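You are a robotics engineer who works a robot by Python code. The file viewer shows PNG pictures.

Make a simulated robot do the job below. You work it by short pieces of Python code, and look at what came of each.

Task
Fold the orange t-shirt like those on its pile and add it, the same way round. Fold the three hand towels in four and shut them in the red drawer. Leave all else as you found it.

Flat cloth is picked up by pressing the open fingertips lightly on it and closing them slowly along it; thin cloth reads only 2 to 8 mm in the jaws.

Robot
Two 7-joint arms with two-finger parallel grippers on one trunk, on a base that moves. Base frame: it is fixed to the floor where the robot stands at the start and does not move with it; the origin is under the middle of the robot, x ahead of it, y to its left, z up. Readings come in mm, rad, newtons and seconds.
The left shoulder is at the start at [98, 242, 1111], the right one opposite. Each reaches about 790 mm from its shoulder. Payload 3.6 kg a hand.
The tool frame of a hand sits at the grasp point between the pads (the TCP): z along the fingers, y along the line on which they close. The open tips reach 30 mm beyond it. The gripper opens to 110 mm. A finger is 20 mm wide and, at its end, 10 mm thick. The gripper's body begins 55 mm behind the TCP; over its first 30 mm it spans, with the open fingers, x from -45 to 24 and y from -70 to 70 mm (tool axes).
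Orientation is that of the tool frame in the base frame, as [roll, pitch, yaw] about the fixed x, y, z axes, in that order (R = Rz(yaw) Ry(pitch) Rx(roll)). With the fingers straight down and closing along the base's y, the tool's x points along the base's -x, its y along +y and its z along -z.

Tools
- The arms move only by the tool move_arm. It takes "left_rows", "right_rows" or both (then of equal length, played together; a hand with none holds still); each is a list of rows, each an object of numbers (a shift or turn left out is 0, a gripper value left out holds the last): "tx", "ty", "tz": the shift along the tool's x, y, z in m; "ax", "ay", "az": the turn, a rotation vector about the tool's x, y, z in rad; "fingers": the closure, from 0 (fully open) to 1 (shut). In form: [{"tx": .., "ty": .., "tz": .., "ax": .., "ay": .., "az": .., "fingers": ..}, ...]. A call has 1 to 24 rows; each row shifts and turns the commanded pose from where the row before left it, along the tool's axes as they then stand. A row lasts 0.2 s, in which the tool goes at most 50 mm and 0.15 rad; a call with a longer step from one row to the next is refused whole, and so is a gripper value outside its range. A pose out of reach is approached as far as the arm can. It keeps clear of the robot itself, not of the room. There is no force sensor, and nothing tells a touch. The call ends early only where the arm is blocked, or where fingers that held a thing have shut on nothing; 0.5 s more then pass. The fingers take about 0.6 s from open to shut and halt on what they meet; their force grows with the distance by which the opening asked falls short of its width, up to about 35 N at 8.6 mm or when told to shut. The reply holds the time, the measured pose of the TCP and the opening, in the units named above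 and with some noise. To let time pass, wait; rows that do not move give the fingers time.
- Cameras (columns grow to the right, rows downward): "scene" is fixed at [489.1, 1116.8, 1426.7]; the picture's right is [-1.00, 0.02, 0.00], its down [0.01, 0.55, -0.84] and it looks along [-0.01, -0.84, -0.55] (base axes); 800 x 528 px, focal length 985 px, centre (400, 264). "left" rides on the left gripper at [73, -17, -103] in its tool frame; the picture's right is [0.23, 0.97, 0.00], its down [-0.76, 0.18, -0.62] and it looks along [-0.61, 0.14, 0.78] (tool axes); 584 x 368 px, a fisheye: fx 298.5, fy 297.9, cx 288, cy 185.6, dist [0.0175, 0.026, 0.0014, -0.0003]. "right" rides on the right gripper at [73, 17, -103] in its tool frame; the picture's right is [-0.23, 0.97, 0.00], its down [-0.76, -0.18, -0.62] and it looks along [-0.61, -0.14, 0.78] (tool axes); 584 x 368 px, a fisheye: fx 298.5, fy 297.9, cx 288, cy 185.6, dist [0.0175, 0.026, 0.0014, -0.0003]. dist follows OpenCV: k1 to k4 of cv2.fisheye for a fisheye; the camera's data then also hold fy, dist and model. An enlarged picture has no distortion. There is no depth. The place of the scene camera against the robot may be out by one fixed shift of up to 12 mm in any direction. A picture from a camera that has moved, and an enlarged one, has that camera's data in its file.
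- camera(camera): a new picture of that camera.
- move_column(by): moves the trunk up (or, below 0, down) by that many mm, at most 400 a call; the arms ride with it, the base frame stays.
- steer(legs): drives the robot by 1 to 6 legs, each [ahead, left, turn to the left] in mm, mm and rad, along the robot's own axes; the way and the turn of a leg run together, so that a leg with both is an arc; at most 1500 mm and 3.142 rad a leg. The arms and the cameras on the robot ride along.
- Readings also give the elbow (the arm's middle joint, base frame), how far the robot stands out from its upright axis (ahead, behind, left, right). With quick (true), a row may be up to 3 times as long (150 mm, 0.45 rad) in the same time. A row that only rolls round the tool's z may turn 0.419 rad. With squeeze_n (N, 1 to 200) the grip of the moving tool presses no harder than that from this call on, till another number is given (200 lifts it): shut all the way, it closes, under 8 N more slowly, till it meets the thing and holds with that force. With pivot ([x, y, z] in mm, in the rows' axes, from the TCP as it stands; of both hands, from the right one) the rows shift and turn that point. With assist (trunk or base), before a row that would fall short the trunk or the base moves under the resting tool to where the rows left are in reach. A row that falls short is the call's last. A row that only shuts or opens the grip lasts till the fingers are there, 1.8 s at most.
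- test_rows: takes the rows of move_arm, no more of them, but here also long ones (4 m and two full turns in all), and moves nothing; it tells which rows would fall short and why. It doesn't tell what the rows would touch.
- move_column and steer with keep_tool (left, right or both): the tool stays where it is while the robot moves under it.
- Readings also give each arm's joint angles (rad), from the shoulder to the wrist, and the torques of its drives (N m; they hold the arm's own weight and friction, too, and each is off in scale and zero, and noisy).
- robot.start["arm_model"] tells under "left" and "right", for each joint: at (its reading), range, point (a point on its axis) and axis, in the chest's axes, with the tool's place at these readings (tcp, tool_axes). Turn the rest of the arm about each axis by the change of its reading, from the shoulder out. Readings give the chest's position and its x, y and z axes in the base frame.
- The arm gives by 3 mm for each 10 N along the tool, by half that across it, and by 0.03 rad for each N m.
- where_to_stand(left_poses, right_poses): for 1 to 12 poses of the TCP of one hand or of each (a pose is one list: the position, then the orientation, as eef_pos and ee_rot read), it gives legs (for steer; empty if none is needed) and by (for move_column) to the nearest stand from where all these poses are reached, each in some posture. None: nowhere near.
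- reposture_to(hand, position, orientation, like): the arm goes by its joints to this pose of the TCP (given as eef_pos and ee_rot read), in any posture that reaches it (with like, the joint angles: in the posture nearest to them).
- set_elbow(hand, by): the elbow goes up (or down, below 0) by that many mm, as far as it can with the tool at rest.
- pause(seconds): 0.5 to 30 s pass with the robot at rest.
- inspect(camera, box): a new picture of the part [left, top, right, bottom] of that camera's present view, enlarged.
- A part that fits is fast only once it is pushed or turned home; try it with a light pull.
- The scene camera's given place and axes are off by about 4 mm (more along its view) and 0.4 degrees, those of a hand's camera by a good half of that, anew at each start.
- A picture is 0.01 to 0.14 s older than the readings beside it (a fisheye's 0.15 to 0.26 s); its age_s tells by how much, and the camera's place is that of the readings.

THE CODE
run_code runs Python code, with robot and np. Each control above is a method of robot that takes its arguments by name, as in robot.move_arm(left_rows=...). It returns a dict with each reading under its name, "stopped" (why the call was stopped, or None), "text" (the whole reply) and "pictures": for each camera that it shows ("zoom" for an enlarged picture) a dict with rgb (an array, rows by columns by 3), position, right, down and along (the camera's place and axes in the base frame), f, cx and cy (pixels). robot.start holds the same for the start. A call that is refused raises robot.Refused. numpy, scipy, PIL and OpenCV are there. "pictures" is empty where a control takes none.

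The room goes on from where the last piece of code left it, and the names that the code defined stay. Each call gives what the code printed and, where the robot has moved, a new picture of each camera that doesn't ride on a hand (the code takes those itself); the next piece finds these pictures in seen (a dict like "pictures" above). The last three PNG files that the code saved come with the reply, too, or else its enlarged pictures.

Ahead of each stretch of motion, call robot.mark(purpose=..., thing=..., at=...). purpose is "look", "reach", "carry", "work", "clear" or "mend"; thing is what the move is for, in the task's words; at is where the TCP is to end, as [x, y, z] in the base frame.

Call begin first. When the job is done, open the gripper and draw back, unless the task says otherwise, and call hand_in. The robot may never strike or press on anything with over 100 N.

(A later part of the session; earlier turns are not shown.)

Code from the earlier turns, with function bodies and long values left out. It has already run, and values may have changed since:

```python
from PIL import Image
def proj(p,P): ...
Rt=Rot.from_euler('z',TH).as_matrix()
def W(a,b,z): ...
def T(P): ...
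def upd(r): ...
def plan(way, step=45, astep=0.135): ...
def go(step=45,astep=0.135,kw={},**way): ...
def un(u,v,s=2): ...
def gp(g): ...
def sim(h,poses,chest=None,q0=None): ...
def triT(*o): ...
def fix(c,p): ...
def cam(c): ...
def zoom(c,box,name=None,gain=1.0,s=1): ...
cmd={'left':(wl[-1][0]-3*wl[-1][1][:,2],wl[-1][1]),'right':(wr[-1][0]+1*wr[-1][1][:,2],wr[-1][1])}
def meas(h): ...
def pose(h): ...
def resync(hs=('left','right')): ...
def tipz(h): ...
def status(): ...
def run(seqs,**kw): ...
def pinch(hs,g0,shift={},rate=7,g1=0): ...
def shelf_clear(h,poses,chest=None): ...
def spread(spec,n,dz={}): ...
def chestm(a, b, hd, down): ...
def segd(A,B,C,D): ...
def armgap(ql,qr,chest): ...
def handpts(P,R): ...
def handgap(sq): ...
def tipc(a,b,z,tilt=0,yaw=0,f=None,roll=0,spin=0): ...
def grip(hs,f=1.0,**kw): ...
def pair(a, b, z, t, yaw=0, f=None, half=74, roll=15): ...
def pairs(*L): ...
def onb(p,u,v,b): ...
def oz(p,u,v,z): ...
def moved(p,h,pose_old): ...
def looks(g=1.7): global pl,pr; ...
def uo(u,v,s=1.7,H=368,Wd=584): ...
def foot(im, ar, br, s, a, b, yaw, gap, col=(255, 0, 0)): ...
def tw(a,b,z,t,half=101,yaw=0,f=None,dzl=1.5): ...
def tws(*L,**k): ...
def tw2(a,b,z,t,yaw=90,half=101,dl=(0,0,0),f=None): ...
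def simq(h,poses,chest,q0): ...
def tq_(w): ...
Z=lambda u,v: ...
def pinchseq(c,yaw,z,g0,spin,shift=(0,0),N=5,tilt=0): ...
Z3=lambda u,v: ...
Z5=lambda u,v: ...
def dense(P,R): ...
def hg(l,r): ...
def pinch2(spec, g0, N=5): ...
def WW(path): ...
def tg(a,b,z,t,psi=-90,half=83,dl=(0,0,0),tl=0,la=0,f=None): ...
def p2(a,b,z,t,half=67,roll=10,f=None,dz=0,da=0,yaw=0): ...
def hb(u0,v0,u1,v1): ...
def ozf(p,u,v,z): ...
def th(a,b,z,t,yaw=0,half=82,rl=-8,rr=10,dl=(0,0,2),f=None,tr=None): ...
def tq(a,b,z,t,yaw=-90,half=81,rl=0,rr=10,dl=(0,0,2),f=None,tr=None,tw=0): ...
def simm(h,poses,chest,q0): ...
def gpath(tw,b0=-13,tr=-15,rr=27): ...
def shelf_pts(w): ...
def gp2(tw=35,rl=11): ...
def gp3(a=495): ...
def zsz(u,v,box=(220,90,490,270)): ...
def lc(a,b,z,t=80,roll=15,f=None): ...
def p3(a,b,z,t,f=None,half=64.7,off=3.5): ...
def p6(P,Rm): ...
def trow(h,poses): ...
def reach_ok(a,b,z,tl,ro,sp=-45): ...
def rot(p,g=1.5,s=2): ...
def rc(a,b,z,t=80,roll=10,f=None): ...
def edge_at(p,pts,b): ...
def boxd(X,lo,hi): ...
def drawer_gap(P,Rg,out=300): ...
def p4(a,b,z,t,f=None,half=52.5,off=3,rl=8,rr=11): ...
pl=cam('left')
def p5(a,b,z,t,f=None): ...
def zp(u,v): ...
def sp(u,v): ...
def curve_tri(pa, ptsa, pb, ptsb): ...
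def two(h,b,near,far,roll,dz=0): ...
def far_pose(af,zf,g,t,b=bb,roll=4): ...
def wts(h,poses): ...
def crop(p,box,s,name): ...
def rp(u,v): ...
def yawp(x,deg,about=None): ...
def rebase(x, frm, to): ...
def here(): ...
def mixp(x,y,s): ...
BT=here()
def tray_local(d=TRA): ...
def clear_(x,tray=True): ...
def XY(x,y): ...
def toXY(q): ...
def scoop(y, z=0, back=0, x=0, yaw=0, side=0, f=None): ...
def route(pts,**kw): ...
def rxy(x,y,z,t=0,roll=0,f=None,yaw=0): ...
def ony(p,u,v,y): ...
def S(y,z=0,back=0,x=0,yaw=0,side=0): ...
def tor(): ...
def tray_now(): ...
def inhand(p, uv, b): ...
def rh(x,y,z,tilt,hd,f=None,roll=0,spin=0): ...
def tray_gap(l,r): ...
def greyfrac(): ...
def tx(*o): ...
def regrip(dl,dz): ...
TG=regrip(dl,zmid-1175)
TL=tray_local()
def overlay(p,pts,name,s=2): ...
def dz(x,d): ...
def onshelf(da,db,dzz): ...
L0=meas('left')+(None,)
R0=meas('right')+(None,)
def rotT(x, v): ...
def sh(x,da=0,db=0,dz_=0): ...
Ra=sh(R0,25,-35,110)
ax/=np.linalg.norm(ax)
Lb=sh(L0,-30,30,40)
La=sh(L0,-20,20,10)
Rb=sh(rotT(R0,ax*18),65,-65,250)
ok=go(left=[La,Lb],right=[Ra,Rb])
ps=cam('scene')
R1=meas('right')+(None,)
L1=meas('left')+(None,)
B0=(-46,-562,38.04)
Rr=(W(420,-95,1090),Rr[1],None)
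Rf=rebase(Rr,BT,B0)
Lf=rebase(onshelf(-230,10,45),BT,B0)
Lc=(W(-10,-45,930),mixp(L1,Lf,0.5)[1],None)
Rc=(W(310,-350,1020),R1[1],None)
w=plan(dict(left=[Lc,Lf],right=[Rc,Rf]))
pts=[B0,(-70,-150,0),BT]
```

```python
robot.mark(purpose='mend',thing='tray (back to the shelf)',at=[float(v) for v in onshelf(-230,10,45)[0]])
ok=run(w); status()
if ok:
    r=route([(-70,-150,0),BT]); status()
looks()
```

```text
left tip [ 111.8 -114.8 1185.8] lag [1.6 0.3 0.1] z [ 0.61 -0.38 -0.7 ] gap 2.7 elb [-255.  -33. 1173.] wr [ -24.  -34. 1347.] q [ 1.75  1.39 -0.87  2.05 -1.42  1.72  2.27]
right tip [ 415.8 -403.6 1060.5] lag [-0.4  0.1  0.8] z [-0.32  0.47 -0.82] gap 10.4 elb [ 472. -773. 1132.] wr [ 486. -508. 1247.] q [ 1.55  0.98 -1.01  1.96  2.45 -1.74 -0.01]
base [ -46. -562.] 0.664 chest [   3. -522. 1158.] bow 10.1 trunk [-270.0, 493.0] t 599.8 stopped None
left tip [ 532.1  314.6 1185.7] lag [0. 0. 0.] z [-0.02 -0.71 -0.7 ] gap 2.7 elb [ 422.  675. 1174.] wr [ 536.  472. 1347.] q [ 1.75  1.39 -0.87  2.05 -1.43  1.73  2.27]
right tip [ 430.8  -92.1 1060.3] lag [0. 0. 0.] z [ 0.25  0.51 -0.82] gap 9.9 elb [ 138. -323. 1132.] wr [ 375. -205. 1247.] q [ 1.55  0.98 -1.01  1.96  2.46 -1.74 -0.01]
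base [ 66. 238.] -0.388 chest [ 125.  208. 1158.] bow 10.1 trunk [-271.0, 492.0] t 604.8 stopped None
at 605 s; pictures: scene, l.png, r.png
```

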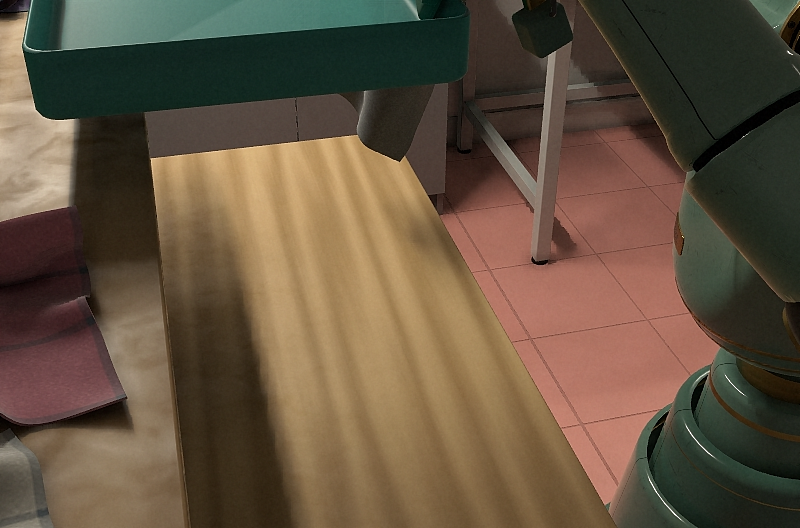

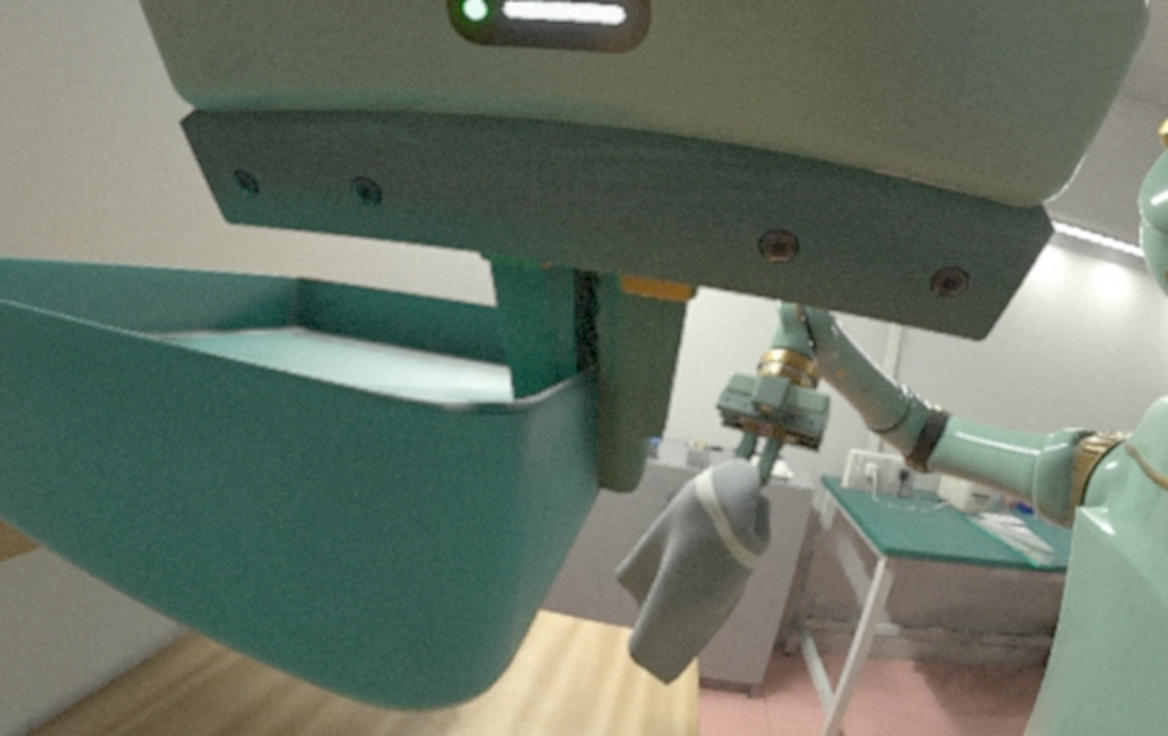

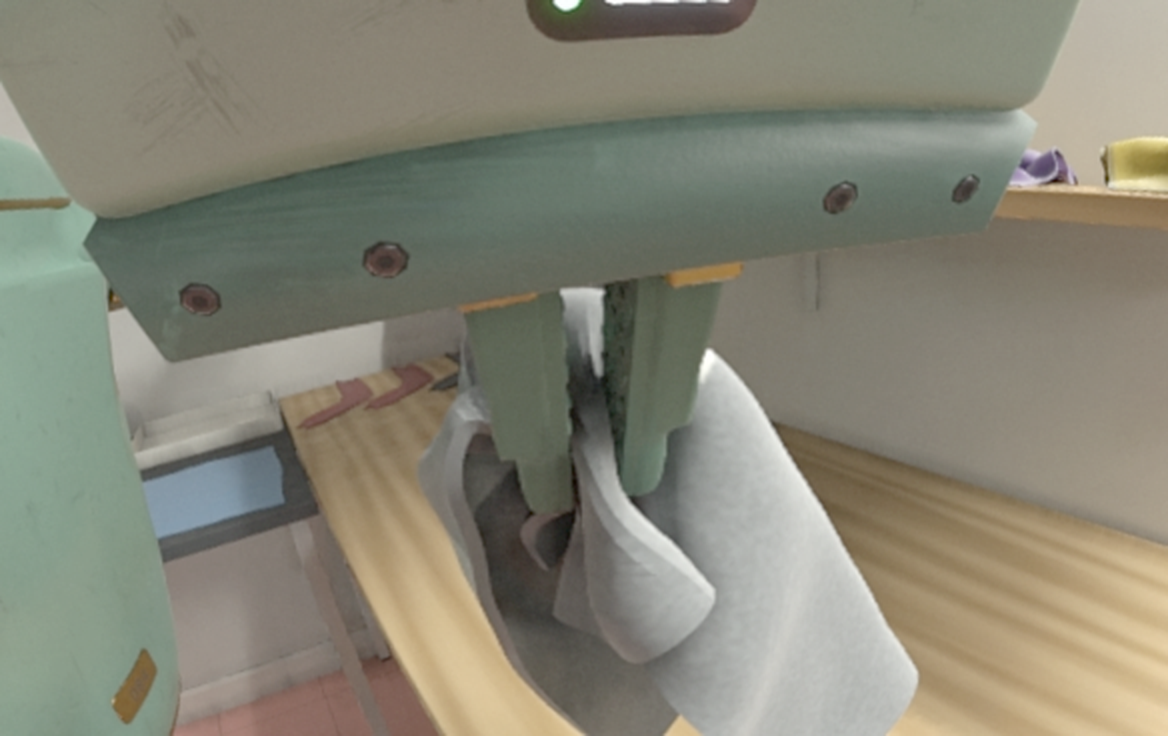

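```python
P,R=meas('left')
def tray_edges(TGx,P,R):
    pts=[]
    for z in (1133,1175):
        for a in np.linspace(747.5,1003,14):
            for b in (87,420): pts.append((a,b,z))
        for b in np.linspace(87,420,14):
            for a in (747.5,1003): pts.append((a,b,z))
    return P+((np.array(pts)@Rt.T-TGx[0])@TGx[1])@R.T
overlay(pl,tray_edges(TG,P,R),'l.png')
ps=cam('scene'); overlay(ps,tray_edges(TG,P,R),'s.png')
print('far rim',[inhand(pl,un(*uv),87) for uv in [(300,279),(400,292),(495,305)]],'far floor',[inhand(pl,un(*uv),89) for uv in [(302,327),(410,347),(508,365)]])
print('near rim',[inhand(pl,un(*uv),420) for uv in [(5,302),(200,350),(400,397)]])
print([onb(ps,*uv,412) for uv in [(40,52),(450,17),(60,119),(440,83)]])
```

```text
far rim [array([1024.7,   87. , 1168.2]), array([ 934.6,   87. , 1169.6]), array([ 861.8,   87. , 1170.8])] far floor [array([1015.9,   89. , 1132.1]), array([ 920. ,   89. , 1132.3]), array([ 846.1,   89. , 1132.4])]
near rim [array([ 835.9,  420. , 1175.3]), array([ 786.9,  420. , 1175.5]), array([ 759.6,  420. , 1175.4])]
[array([ 793.,  412., 1219.]), array([ 553.,  412., 1219.]), array([ 790.,  412., 1178.]), array([ 558.,  412., 1176.])]
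at 607 s; pictures: l.png, s.png
```

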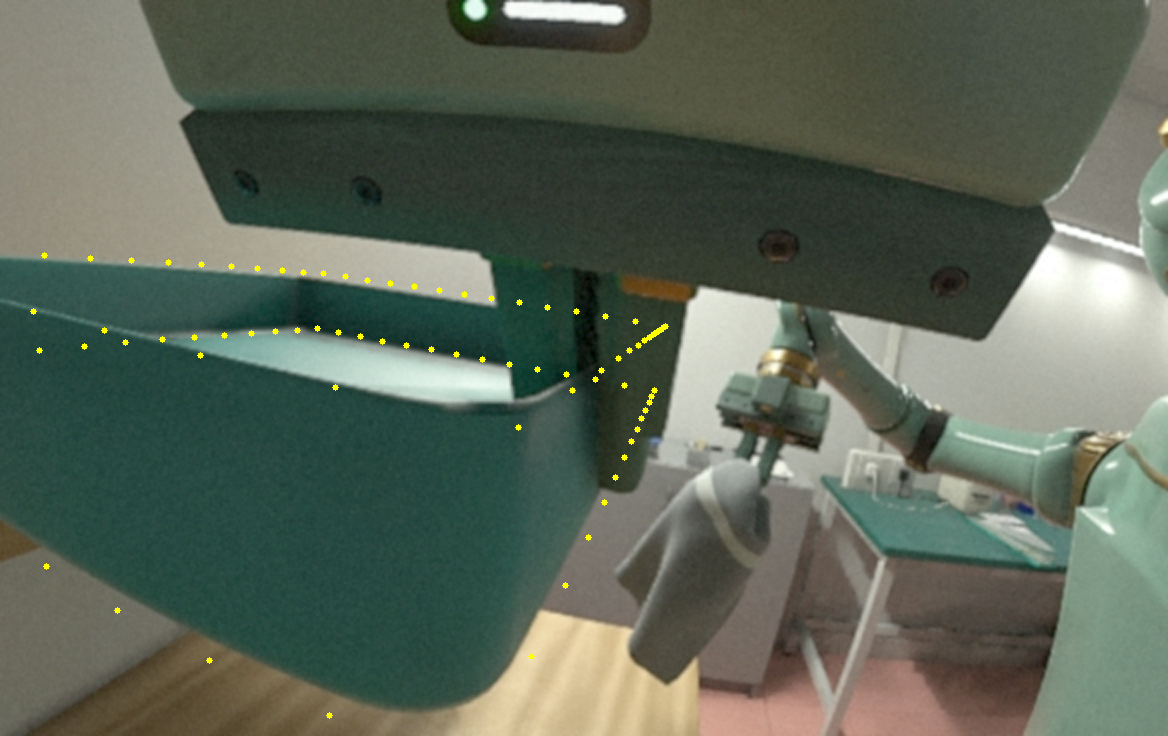

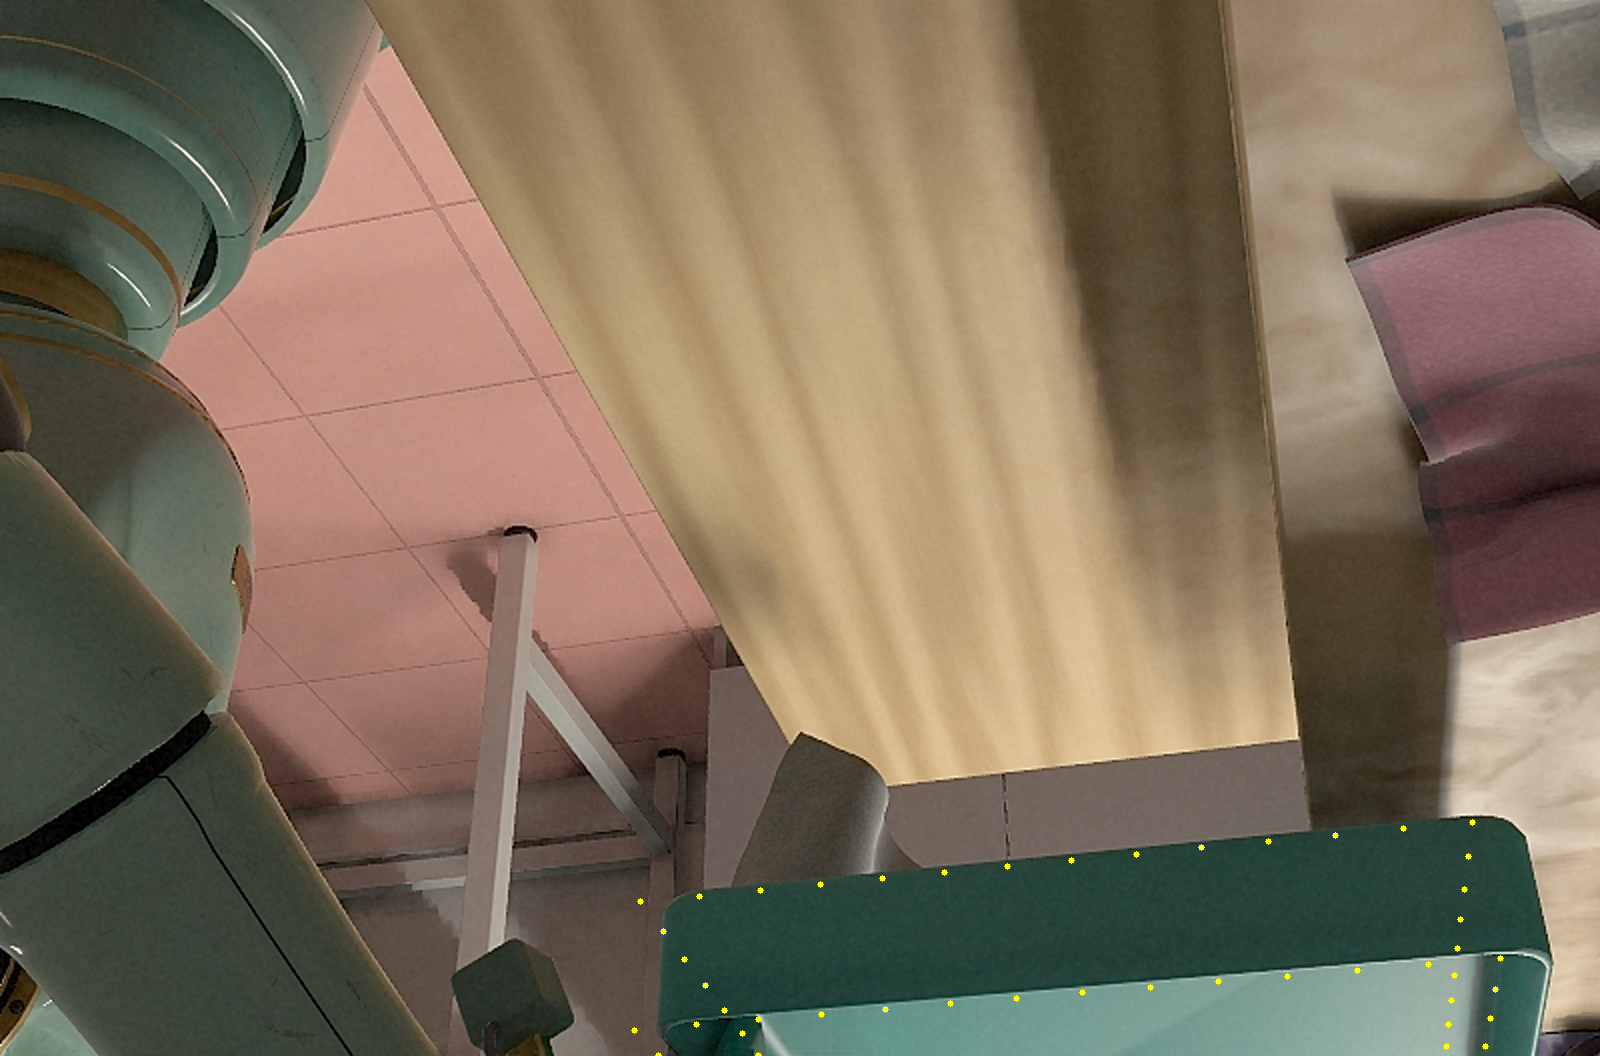

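```python
p0=fix('scene',dict(robot.start['pictures']['scene']))
Image.fromarray(p0['rgb']).save('s0.png')
im=Image.fromarray(p0['rgb'][:260,:260]).resize((1040,1040),Image.LANCZOS); im.save('z.png')
print([onb(ps,*uv,405) for uv in [(22,50),(469,12)]])
tip=W(*tipz('left')); print(proj(ps,tip), proj(ps,P))
```

```text
[array([ 803.,  405., 1219.]), array([ 539.,  405., 1218.])]
(array(436.84833368), array(13.80963065)) (array(445.86639092), array(-15.91693064))
at 607 s; pictures: s0.png, z.png
```

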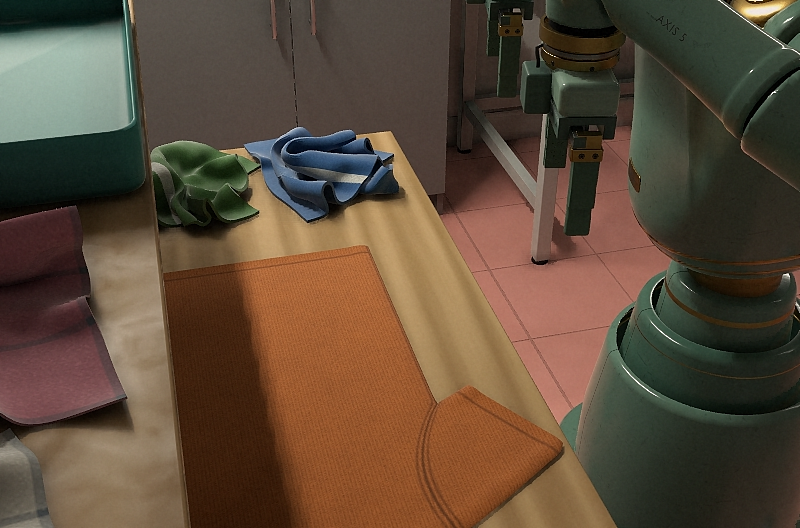

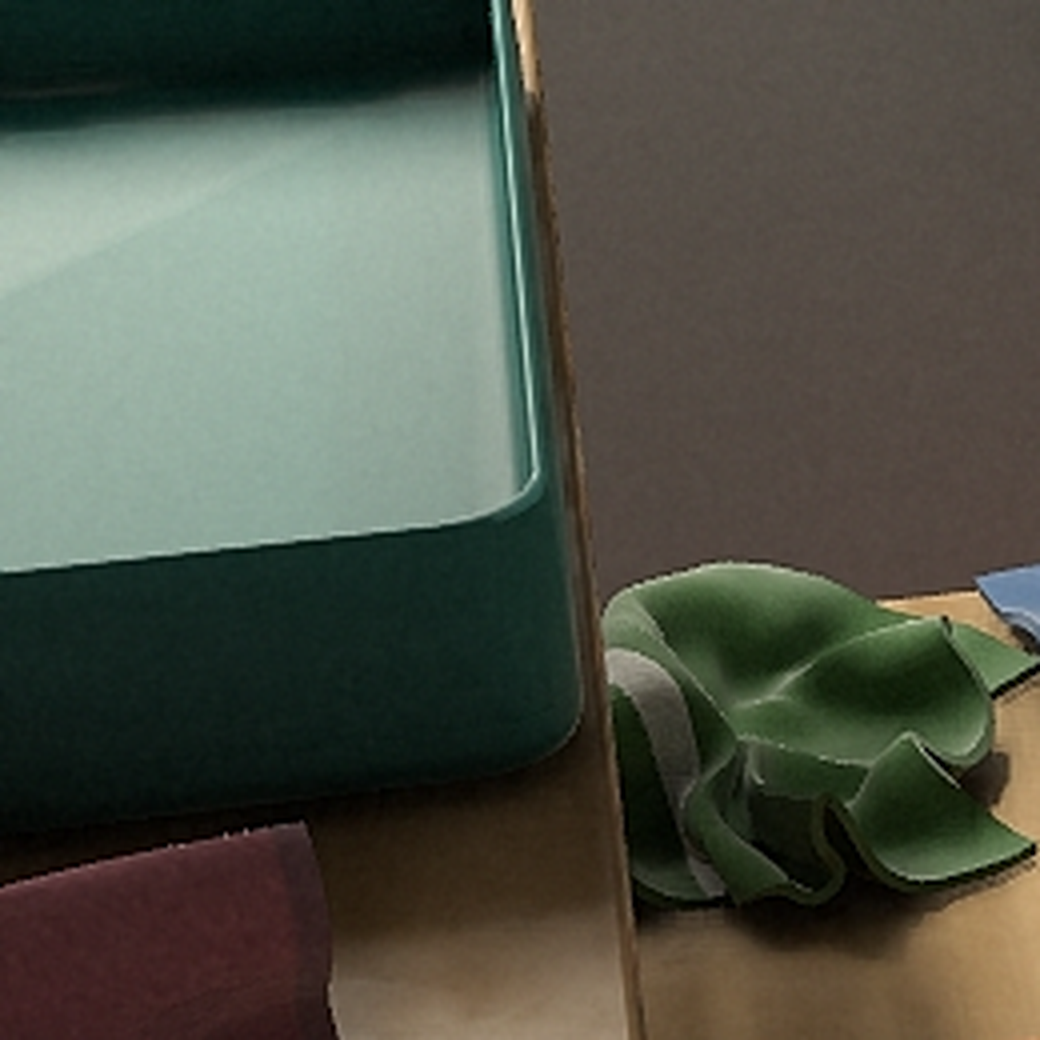

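```python
print('start rim',[oz(p0,*uv,1175) for uv in [(135.5,115),(130,60),(125,10),(5,143),(100,132)]],'bottom',[oz(p0,*uv,1134) for uv in [(145,178),(100,197),(40,203)]])
print('now rim',[oz(ps,*uv,1219) for uv in [(468,4),(40,52),(440,18),(22,44)]])
Rn=meas('right')+(None,)
Rw=[sh(Rn,70,-15,0),sh(Rn,115,-20,-10)]
Lw=[onshelf(-110,0,36),onshelf(-25,0,20)]
sim('left',Lw); sim('right',Rw)
w=plan(dict(left=Lw,right=Rw),step=35); print(len(w['left']),tq_(w), [tray_gap(l,r) for l,r in zip(w['left'],w['right'])])
```

```text
start rim [array([ 747.,  411., 1175.]), array([ 748.,  322., 1175.]), array([ 748.,  220., 1175.]), array([ 820.,  431., 1175.]), array([ 768.,  430., 1175.])] bottom [array([ 747.,  414., 1134.]), array([ 774.,  432., 1134.]), array([ 809.,  430., 1134.])]
now rim [array([ 536.,  393., 1219.]), array([ 793.,  412., 1219.]), array([ 560.,  414., 1219.]), array([ 804.,  396., 1219.])]
left [ 639.  343. 1205.] err 0 worst 0 q [ 1.76  1.22 -0.98  1.66 -1.6   1.84  1.99] elb [ 462.  638. 1172.] wr [ 639.  479. 1337.] d 448.0
left [ 724.  343. 1189.] err 0 worst 0 q [ 1.81  1.03 -1.08  1.25 -1.71  1.93  1.7 ] elb [ 498.  591. 1180.] wr [ 724.  479. 1321.] d 521.0
right [ 493. -123. 1091.] err 0 worst 0 q [ 1.59  0.79 -1.05  1.64  2.43 -1.82 -0.1 ] elb [ 193. -301. 1132.] wr [ 446. -220. 1247.] d 451.0
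right [ 538. -128. 1081.] err 0 worst 0 q [ 1.6   0.66 -1.06  1.43  2.39 -1.85 -0.19] elb [ 228. -281. 1130.] wr [ 491. -225. 1237.] d 492.0
7 every row is in reach [217, 226, 235, 244, 251, 258, 265]
at 607 s; pictures: scene
```

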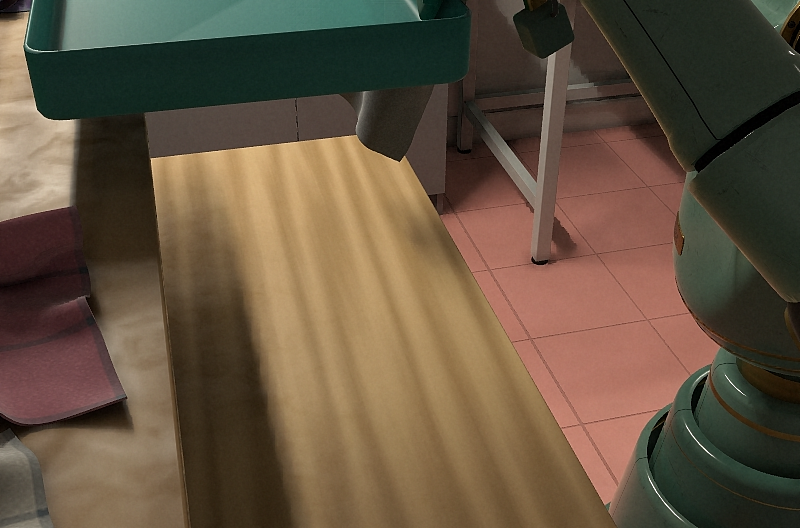

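```python
Lw=[onshelf(-110,6,36),onshelf(-22,6,16)]
w=plan(dict(left=Lw,right=Rw),step=35)
robot.mark(purpose='mend',thing='tray (back to the shelf)',at=[float(v) for v in TG[0]])
ok=run(w); status()
ps=cam('scene'); looks()
im=Image.fromarray(ps['rgb'][:260,:260]).resize((1040,1040),Image.LANCZOS); im.save('z.png')
```

```text
left tip [ 726.3  328.4 1156.4] lag [-0.7  1.5 -0.4] z [ 0.   -0.72 -0.69] gap 2.7 elb [ 496.  594. 1177.] wr [ 725.  487. 1317.] q [ 1.79  1.04 -1.06  1.24 -1.71  1.94  1.68]
right tip [ 545.  -112.1 1050.7] lag [-0.9  0.1  0.4] z [ 0.25  0.51 -0.82] gap 9.9 elb [ 226. -281. 1131.] wr [ 489. -224. 1237.] q [ 1.6   0.66 -1.06  1.44  2.39 -1.84 -0.19]
base [ 66. 237.] -0.388 chest [ 124.  208. 1158.] bow 10.1 trunk [-271.0, 492.0] t 608.9 stopped None
at 609 s; pictures: scene, l.png, r.png, z.png
```

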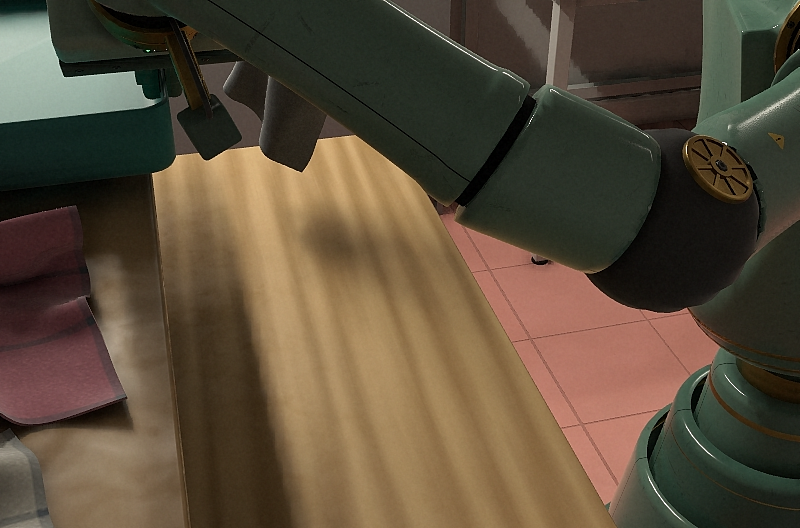

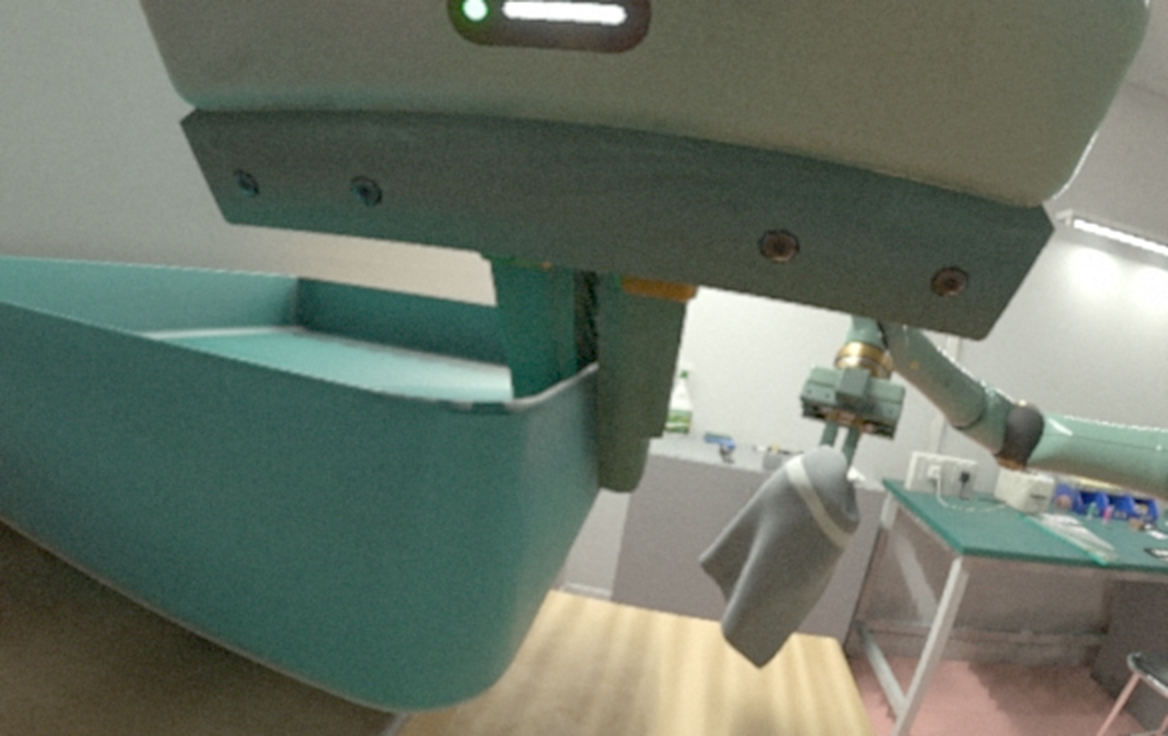

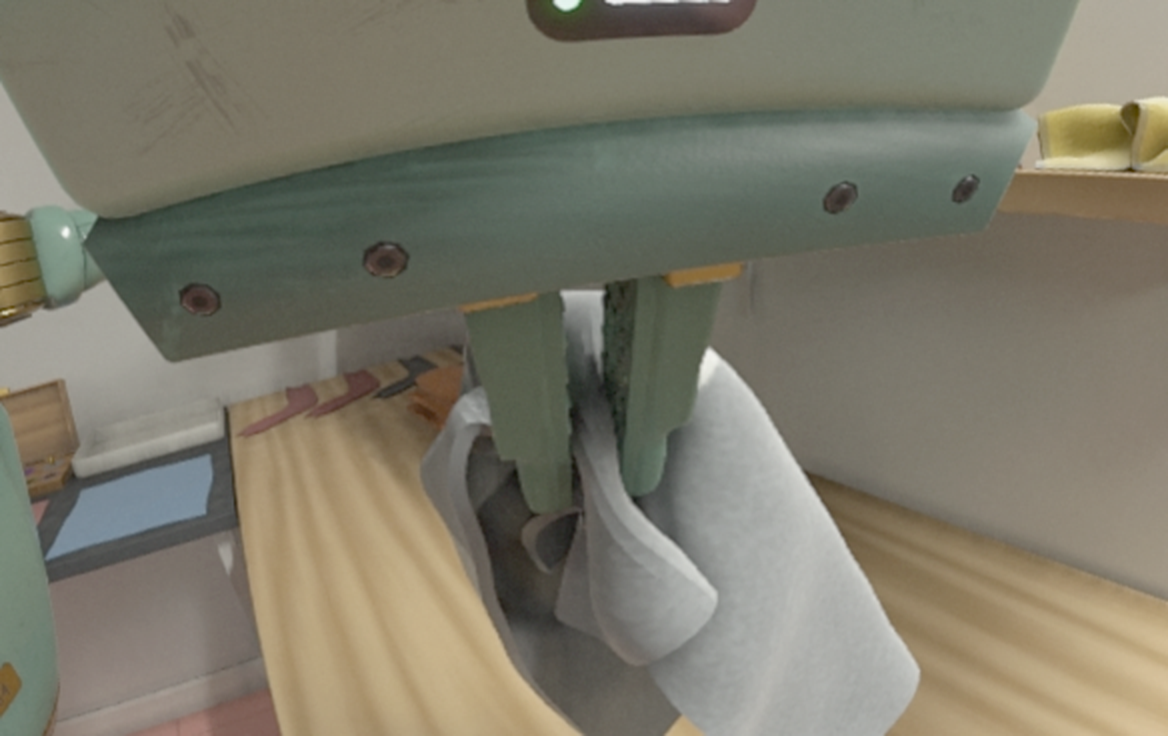

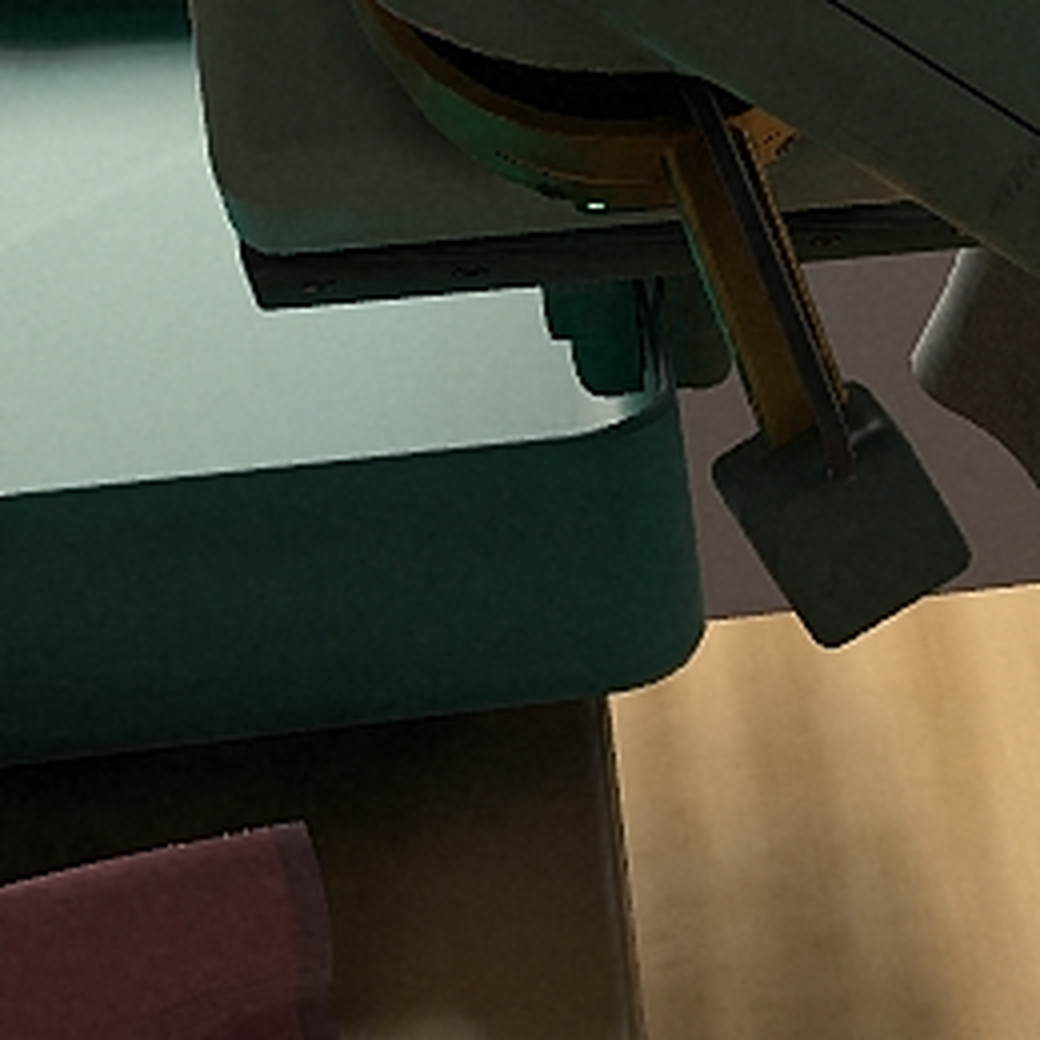

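```python
ok=go(step=12,left=[onshelf(-4,7,7),onshelf(-3,7,-0.5)]); status()
ps=cam('scene'); im=Image.fromarray(ps['rgb'][:260,:260]).resize((1040,1040),Image.LANCZOS); im.save('z.png')
lag=T(meas('left')[0]-cmd['left'][0])
if ok and abs(lag[0])<3:
    robot.mark(purpose='clear',thing='tray',at=[float(v) for v in onshelf(-120,60,70)[0]])
    grip(['left'],gp(30)); status()
    looks()
```

```text
left tip [ 745.   329.3 1140.2] lag [-0.9  1.2  0.1] z [-0.   -0.71 -0.7 ] gap 2.7 elb [ 503.  583. 1176.] wr [ 745.  486. 1302.] q [ 1.79  1.   -1.09  1.15 -1.73  1.95  1.61]
right tip [ 544.9 -112.  1050.9] lag [-0.9  0.1  0.6] z [ 0.25  0.51 -0.82] gap 9.9 elb [ 226. -281. 1131.] wr [ 489. -225. 1237.] q [ 1.6   0.66 -1.06  1.44  2.39 -1.84 -0.19]
base [ 66. 237.] -0.388 chest [ 124.  208. 1158.] bow 10.1 trunk [-271.0, 492.0] t 612.3 stopped None
left tip [ 745.   328.8 1139.2] lag [-0.9  0.8 -1. ] z [-0.   -0.72 -0.7 ] gap 29.7 elb [ 503.  583. 1174.] wr [ 745.  487. 1300.] q [ 1.78  1.   -1.09  1.15 -1.72  1.94  1.61]
right tip [ 545.1 -112.  1050.7] lag [-0.7  0.2  0.4] z [ 0.25  0.51 -0.82] gap 9.9 elb [ 226. -281. 1131.] wr [ 490. -224. 1237.] q [ 1.6   0.66 -1.06  1.44  2.39 -1.84 -0.19]
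base [ 66. 237.] -0.388 chest [ 124.  208. 1158.] bow 10.1 trunk [-271.0, 492.0] t 613.7 stopped None
at 614 s; pictures: scene, z.png, l.png, r.png
```

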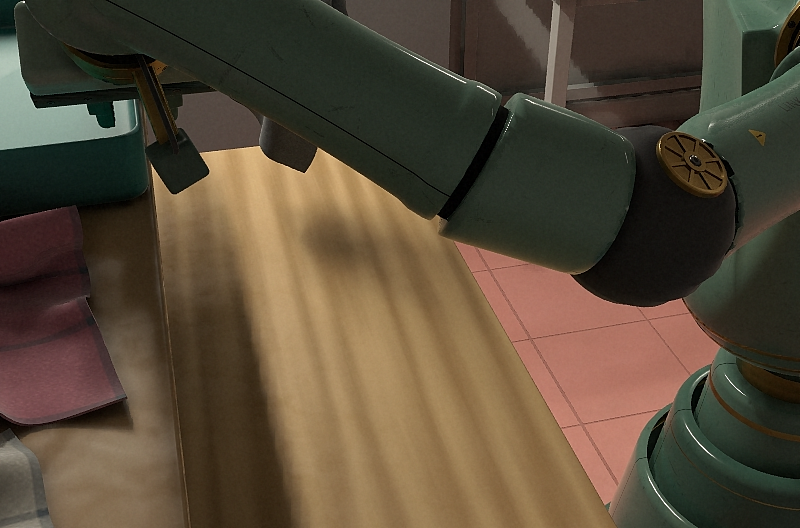

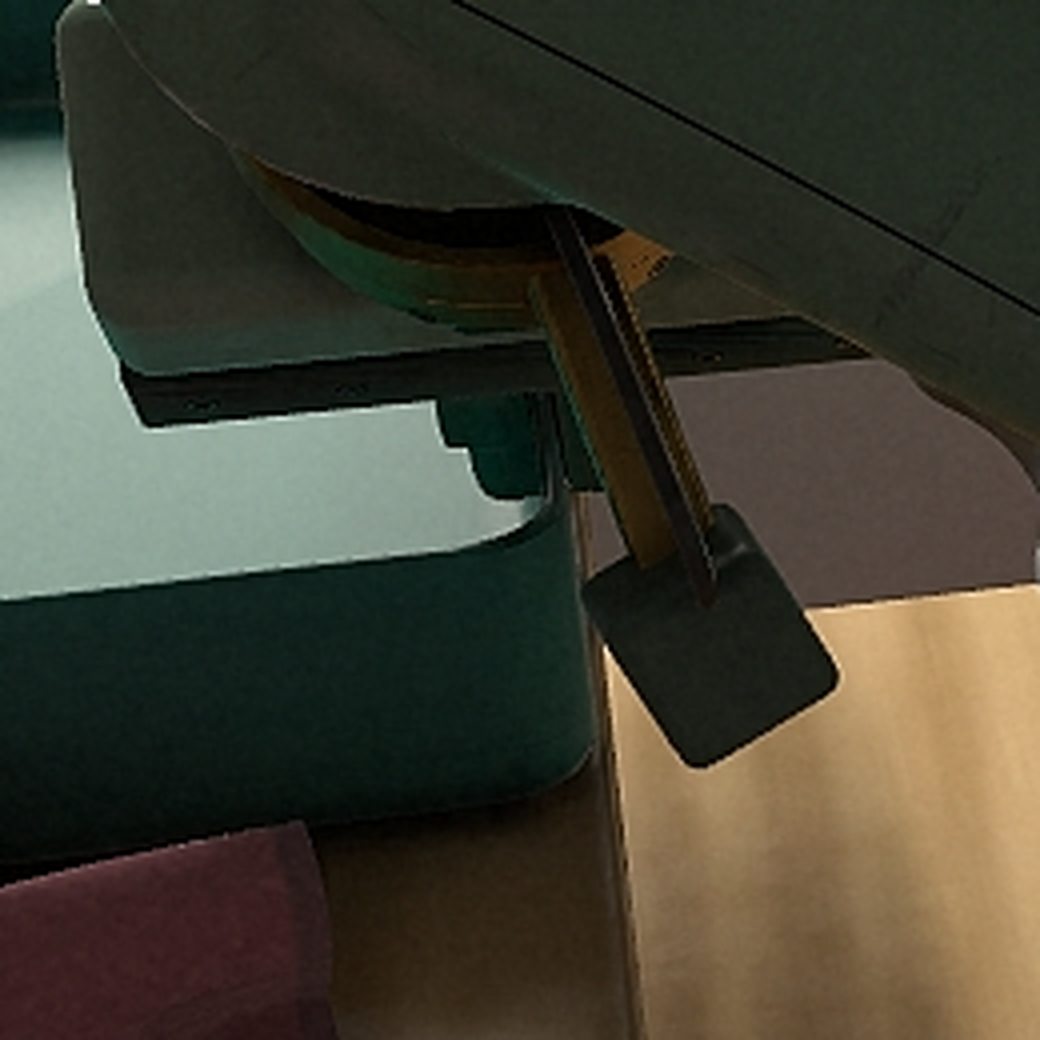

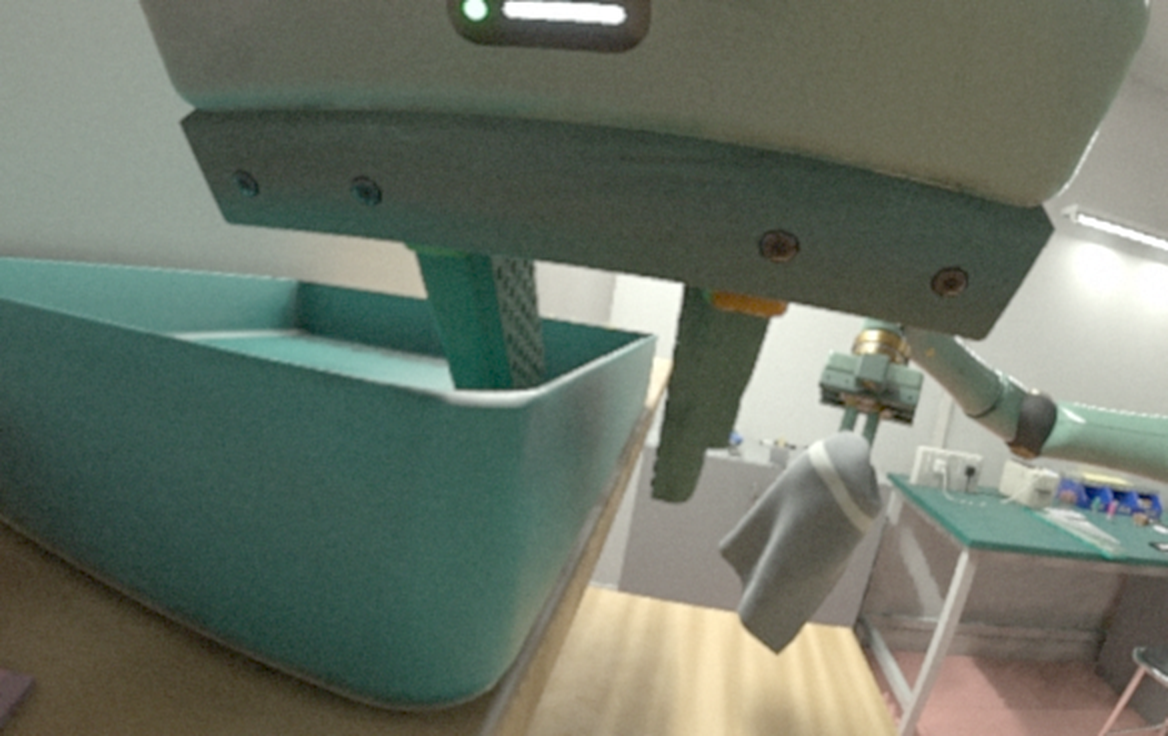

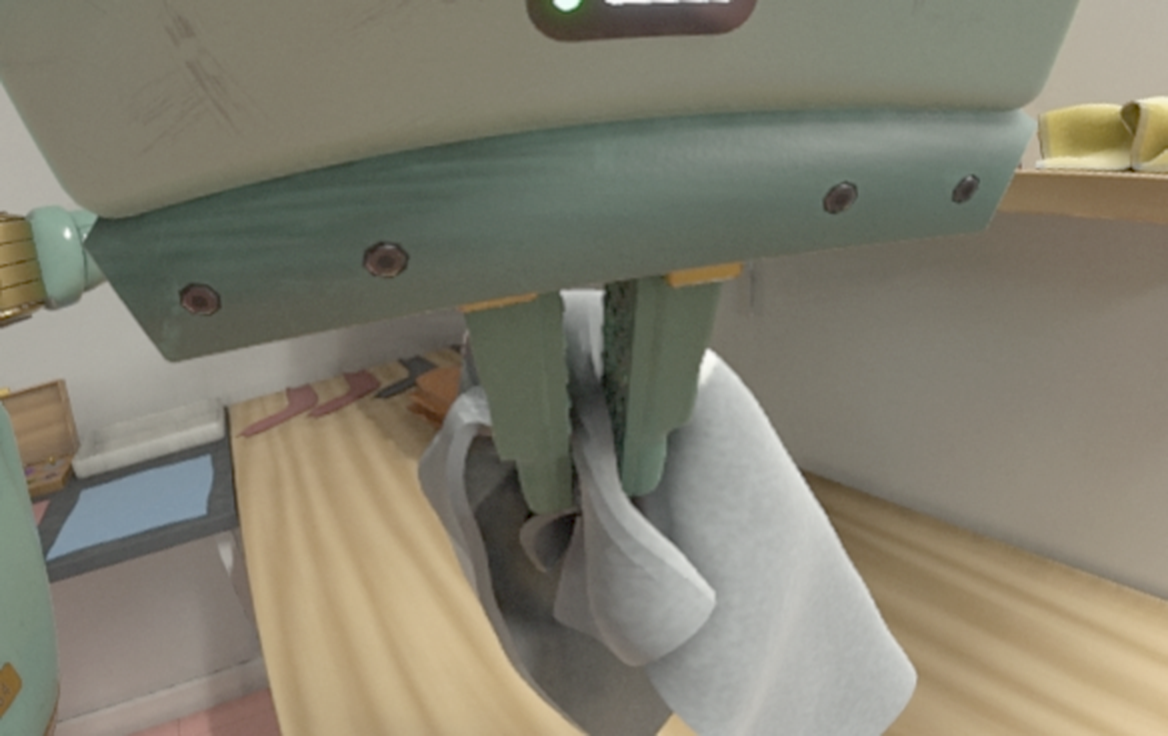

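```python
Lw=[onshelf(-3,32,30)[:2]+(gp(30),),onshelf(-8,45,62)[:2]+(gp(30),),onshelf(-100,35,62)[:2]+(gp(44),),tipc(600,290,1100,45,yaw=-90,f=gp(44)),tipc(590,220,960,45,yaw=-90,f=gp(44))]
w=plan(dict(left=Lw)); print(len(w['left']),tq_(w),[clear_(x,False)[0]['shelf'] for x in w['left']])
sim('left',Lw)
assert 'every row' in tq_(w)
robot.mark(purpose='clear',thing='tray',at=[float(v) for v in Lw[-1][0]])
run(w); status(); looks()
ps=cam('scene')
```

```text
13 every row is in reach [45, 77, 84, 100, 122, 100, 83, 74, 77, 79, 81, 84, 87]
left [ 746.  375. 1199.] err 0 worst 0 q [ 1.89  1.   -1.13  1.05 -1.77  2.07  1.51] elb [ 502.  582. 1194.] wr [ 746.  511. 1331.] d 549.0
left [ 741.  388. 1231.] err 0 worst 0 q [ 1.99  0.98 -1.17  0.97 -1.82  2.18  1.44] elb [ 500.  579. 1213.] wr [ 741.  524. 1363.] d 558.0
left [ 649.  378. 1231.] err 0 worst 0 q [ 1.85  1.22 -0.99  1.53 -1.65  2.01  1.84] elb [ 460.  639. 1183.] wr [ 649.  514. 1363.] d 473.0
left [ 600.  311. 1121.] err 0 worst 0 q [ 1.52  1.33 -0.97  1.97 -1.51  1.49  2.19] elb [ 439.  661. 1148.] wr [ 600.  446. 1256.] d 381.0
left [590. 241. 981.] err 0 worst 0 q [ 1.27  1.19 -1.13  2.05 -1.69  1.07  2.39] elb [ 460.  634. 1100.] wr [ 590.  376. 1116.] d 362.0
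left tip [588.8 221.  951.9] lag [-1.2  1.  -1. ] z [ 0.   -0.71 -0.71] gap 43.7 elb [ 460.  636. 1104.] wr [ 588.  377. 1115.] q [ 1.3   1.2  -1.18  2.06 -1.68  1.05  2.39]
right tip [ 545.1 -111.9 1051. ] lag [-0.8  0.3  0.7] z [ 0.25  0.51 -0.82] gap 9.9 elb [ 227. -281. 1130.] wr [ 489. -225. 1237.] q [ 1.6   0.66 -1.06  1.44  2.39 -1.84 -0.18]
base [ 66. 237.] -0.388 chest [ 125.  208. 1157.] bow 10.2 trunk [-271.0, 492.0] t 616.8 stopped None
at 618 s; pictures: scene, l.png, r.png
```

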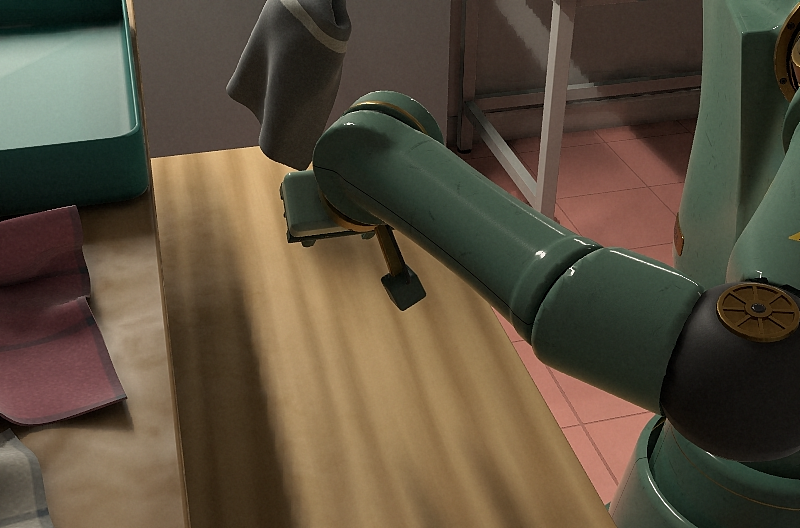

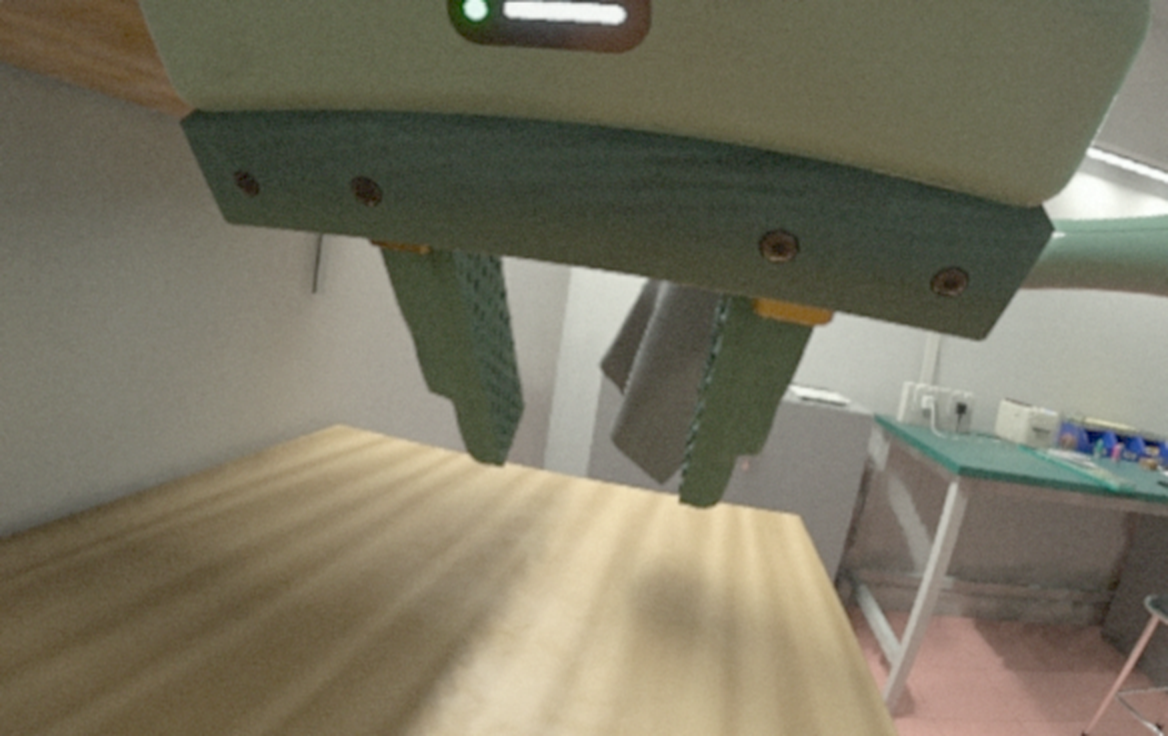

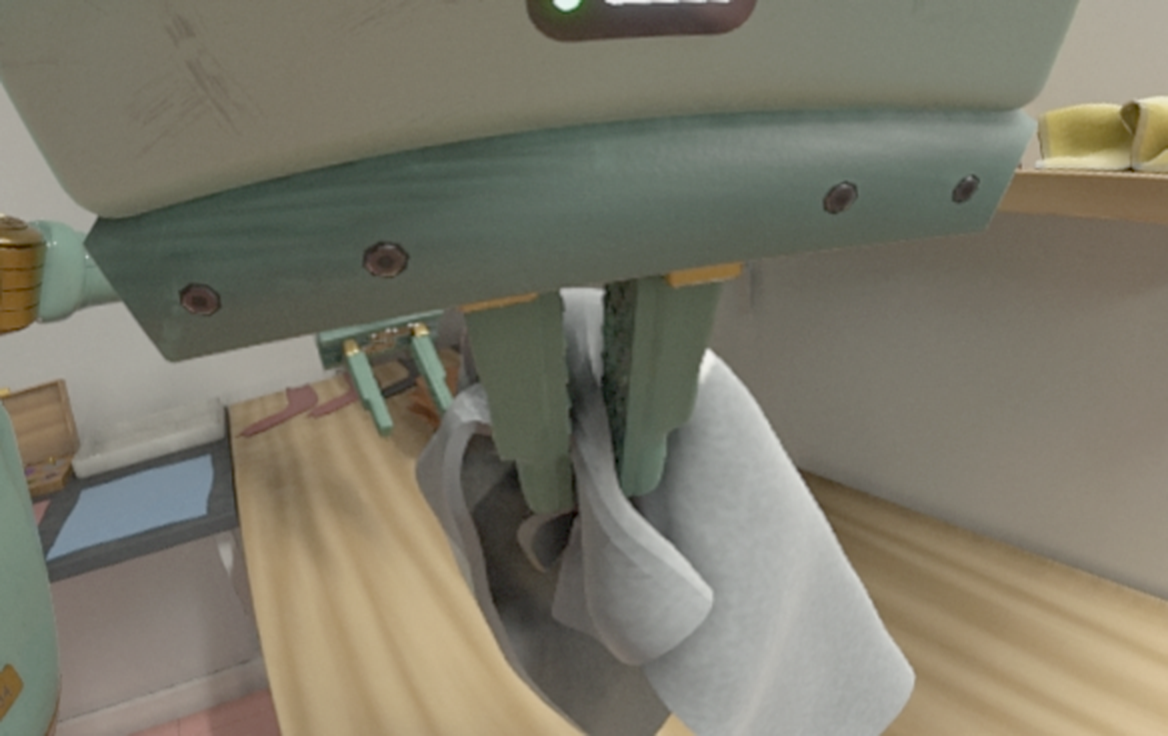

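```python
z1=zoom('scene',[190,0,420,190],'z.png',gain=1.6)
for n,s,l in [('C1',(303,171),(665,483)),('bend',(260,142),(613,438)),('C2',(227,90),(601,365))]:
    print(n,triT((ps,*s),(pl,*un(*l))))
```

```text
C1 (array([ 570.4, -103.7,  849.9]), [3.8, 3.8])
bend (array([ 619.4, -148.8,  870.9]), [0.7, 0.7])
C2 (array([ 648.4, -193.5,  926.9]), [1.9, 1.9])
at 618 s; pictures: z.png
```

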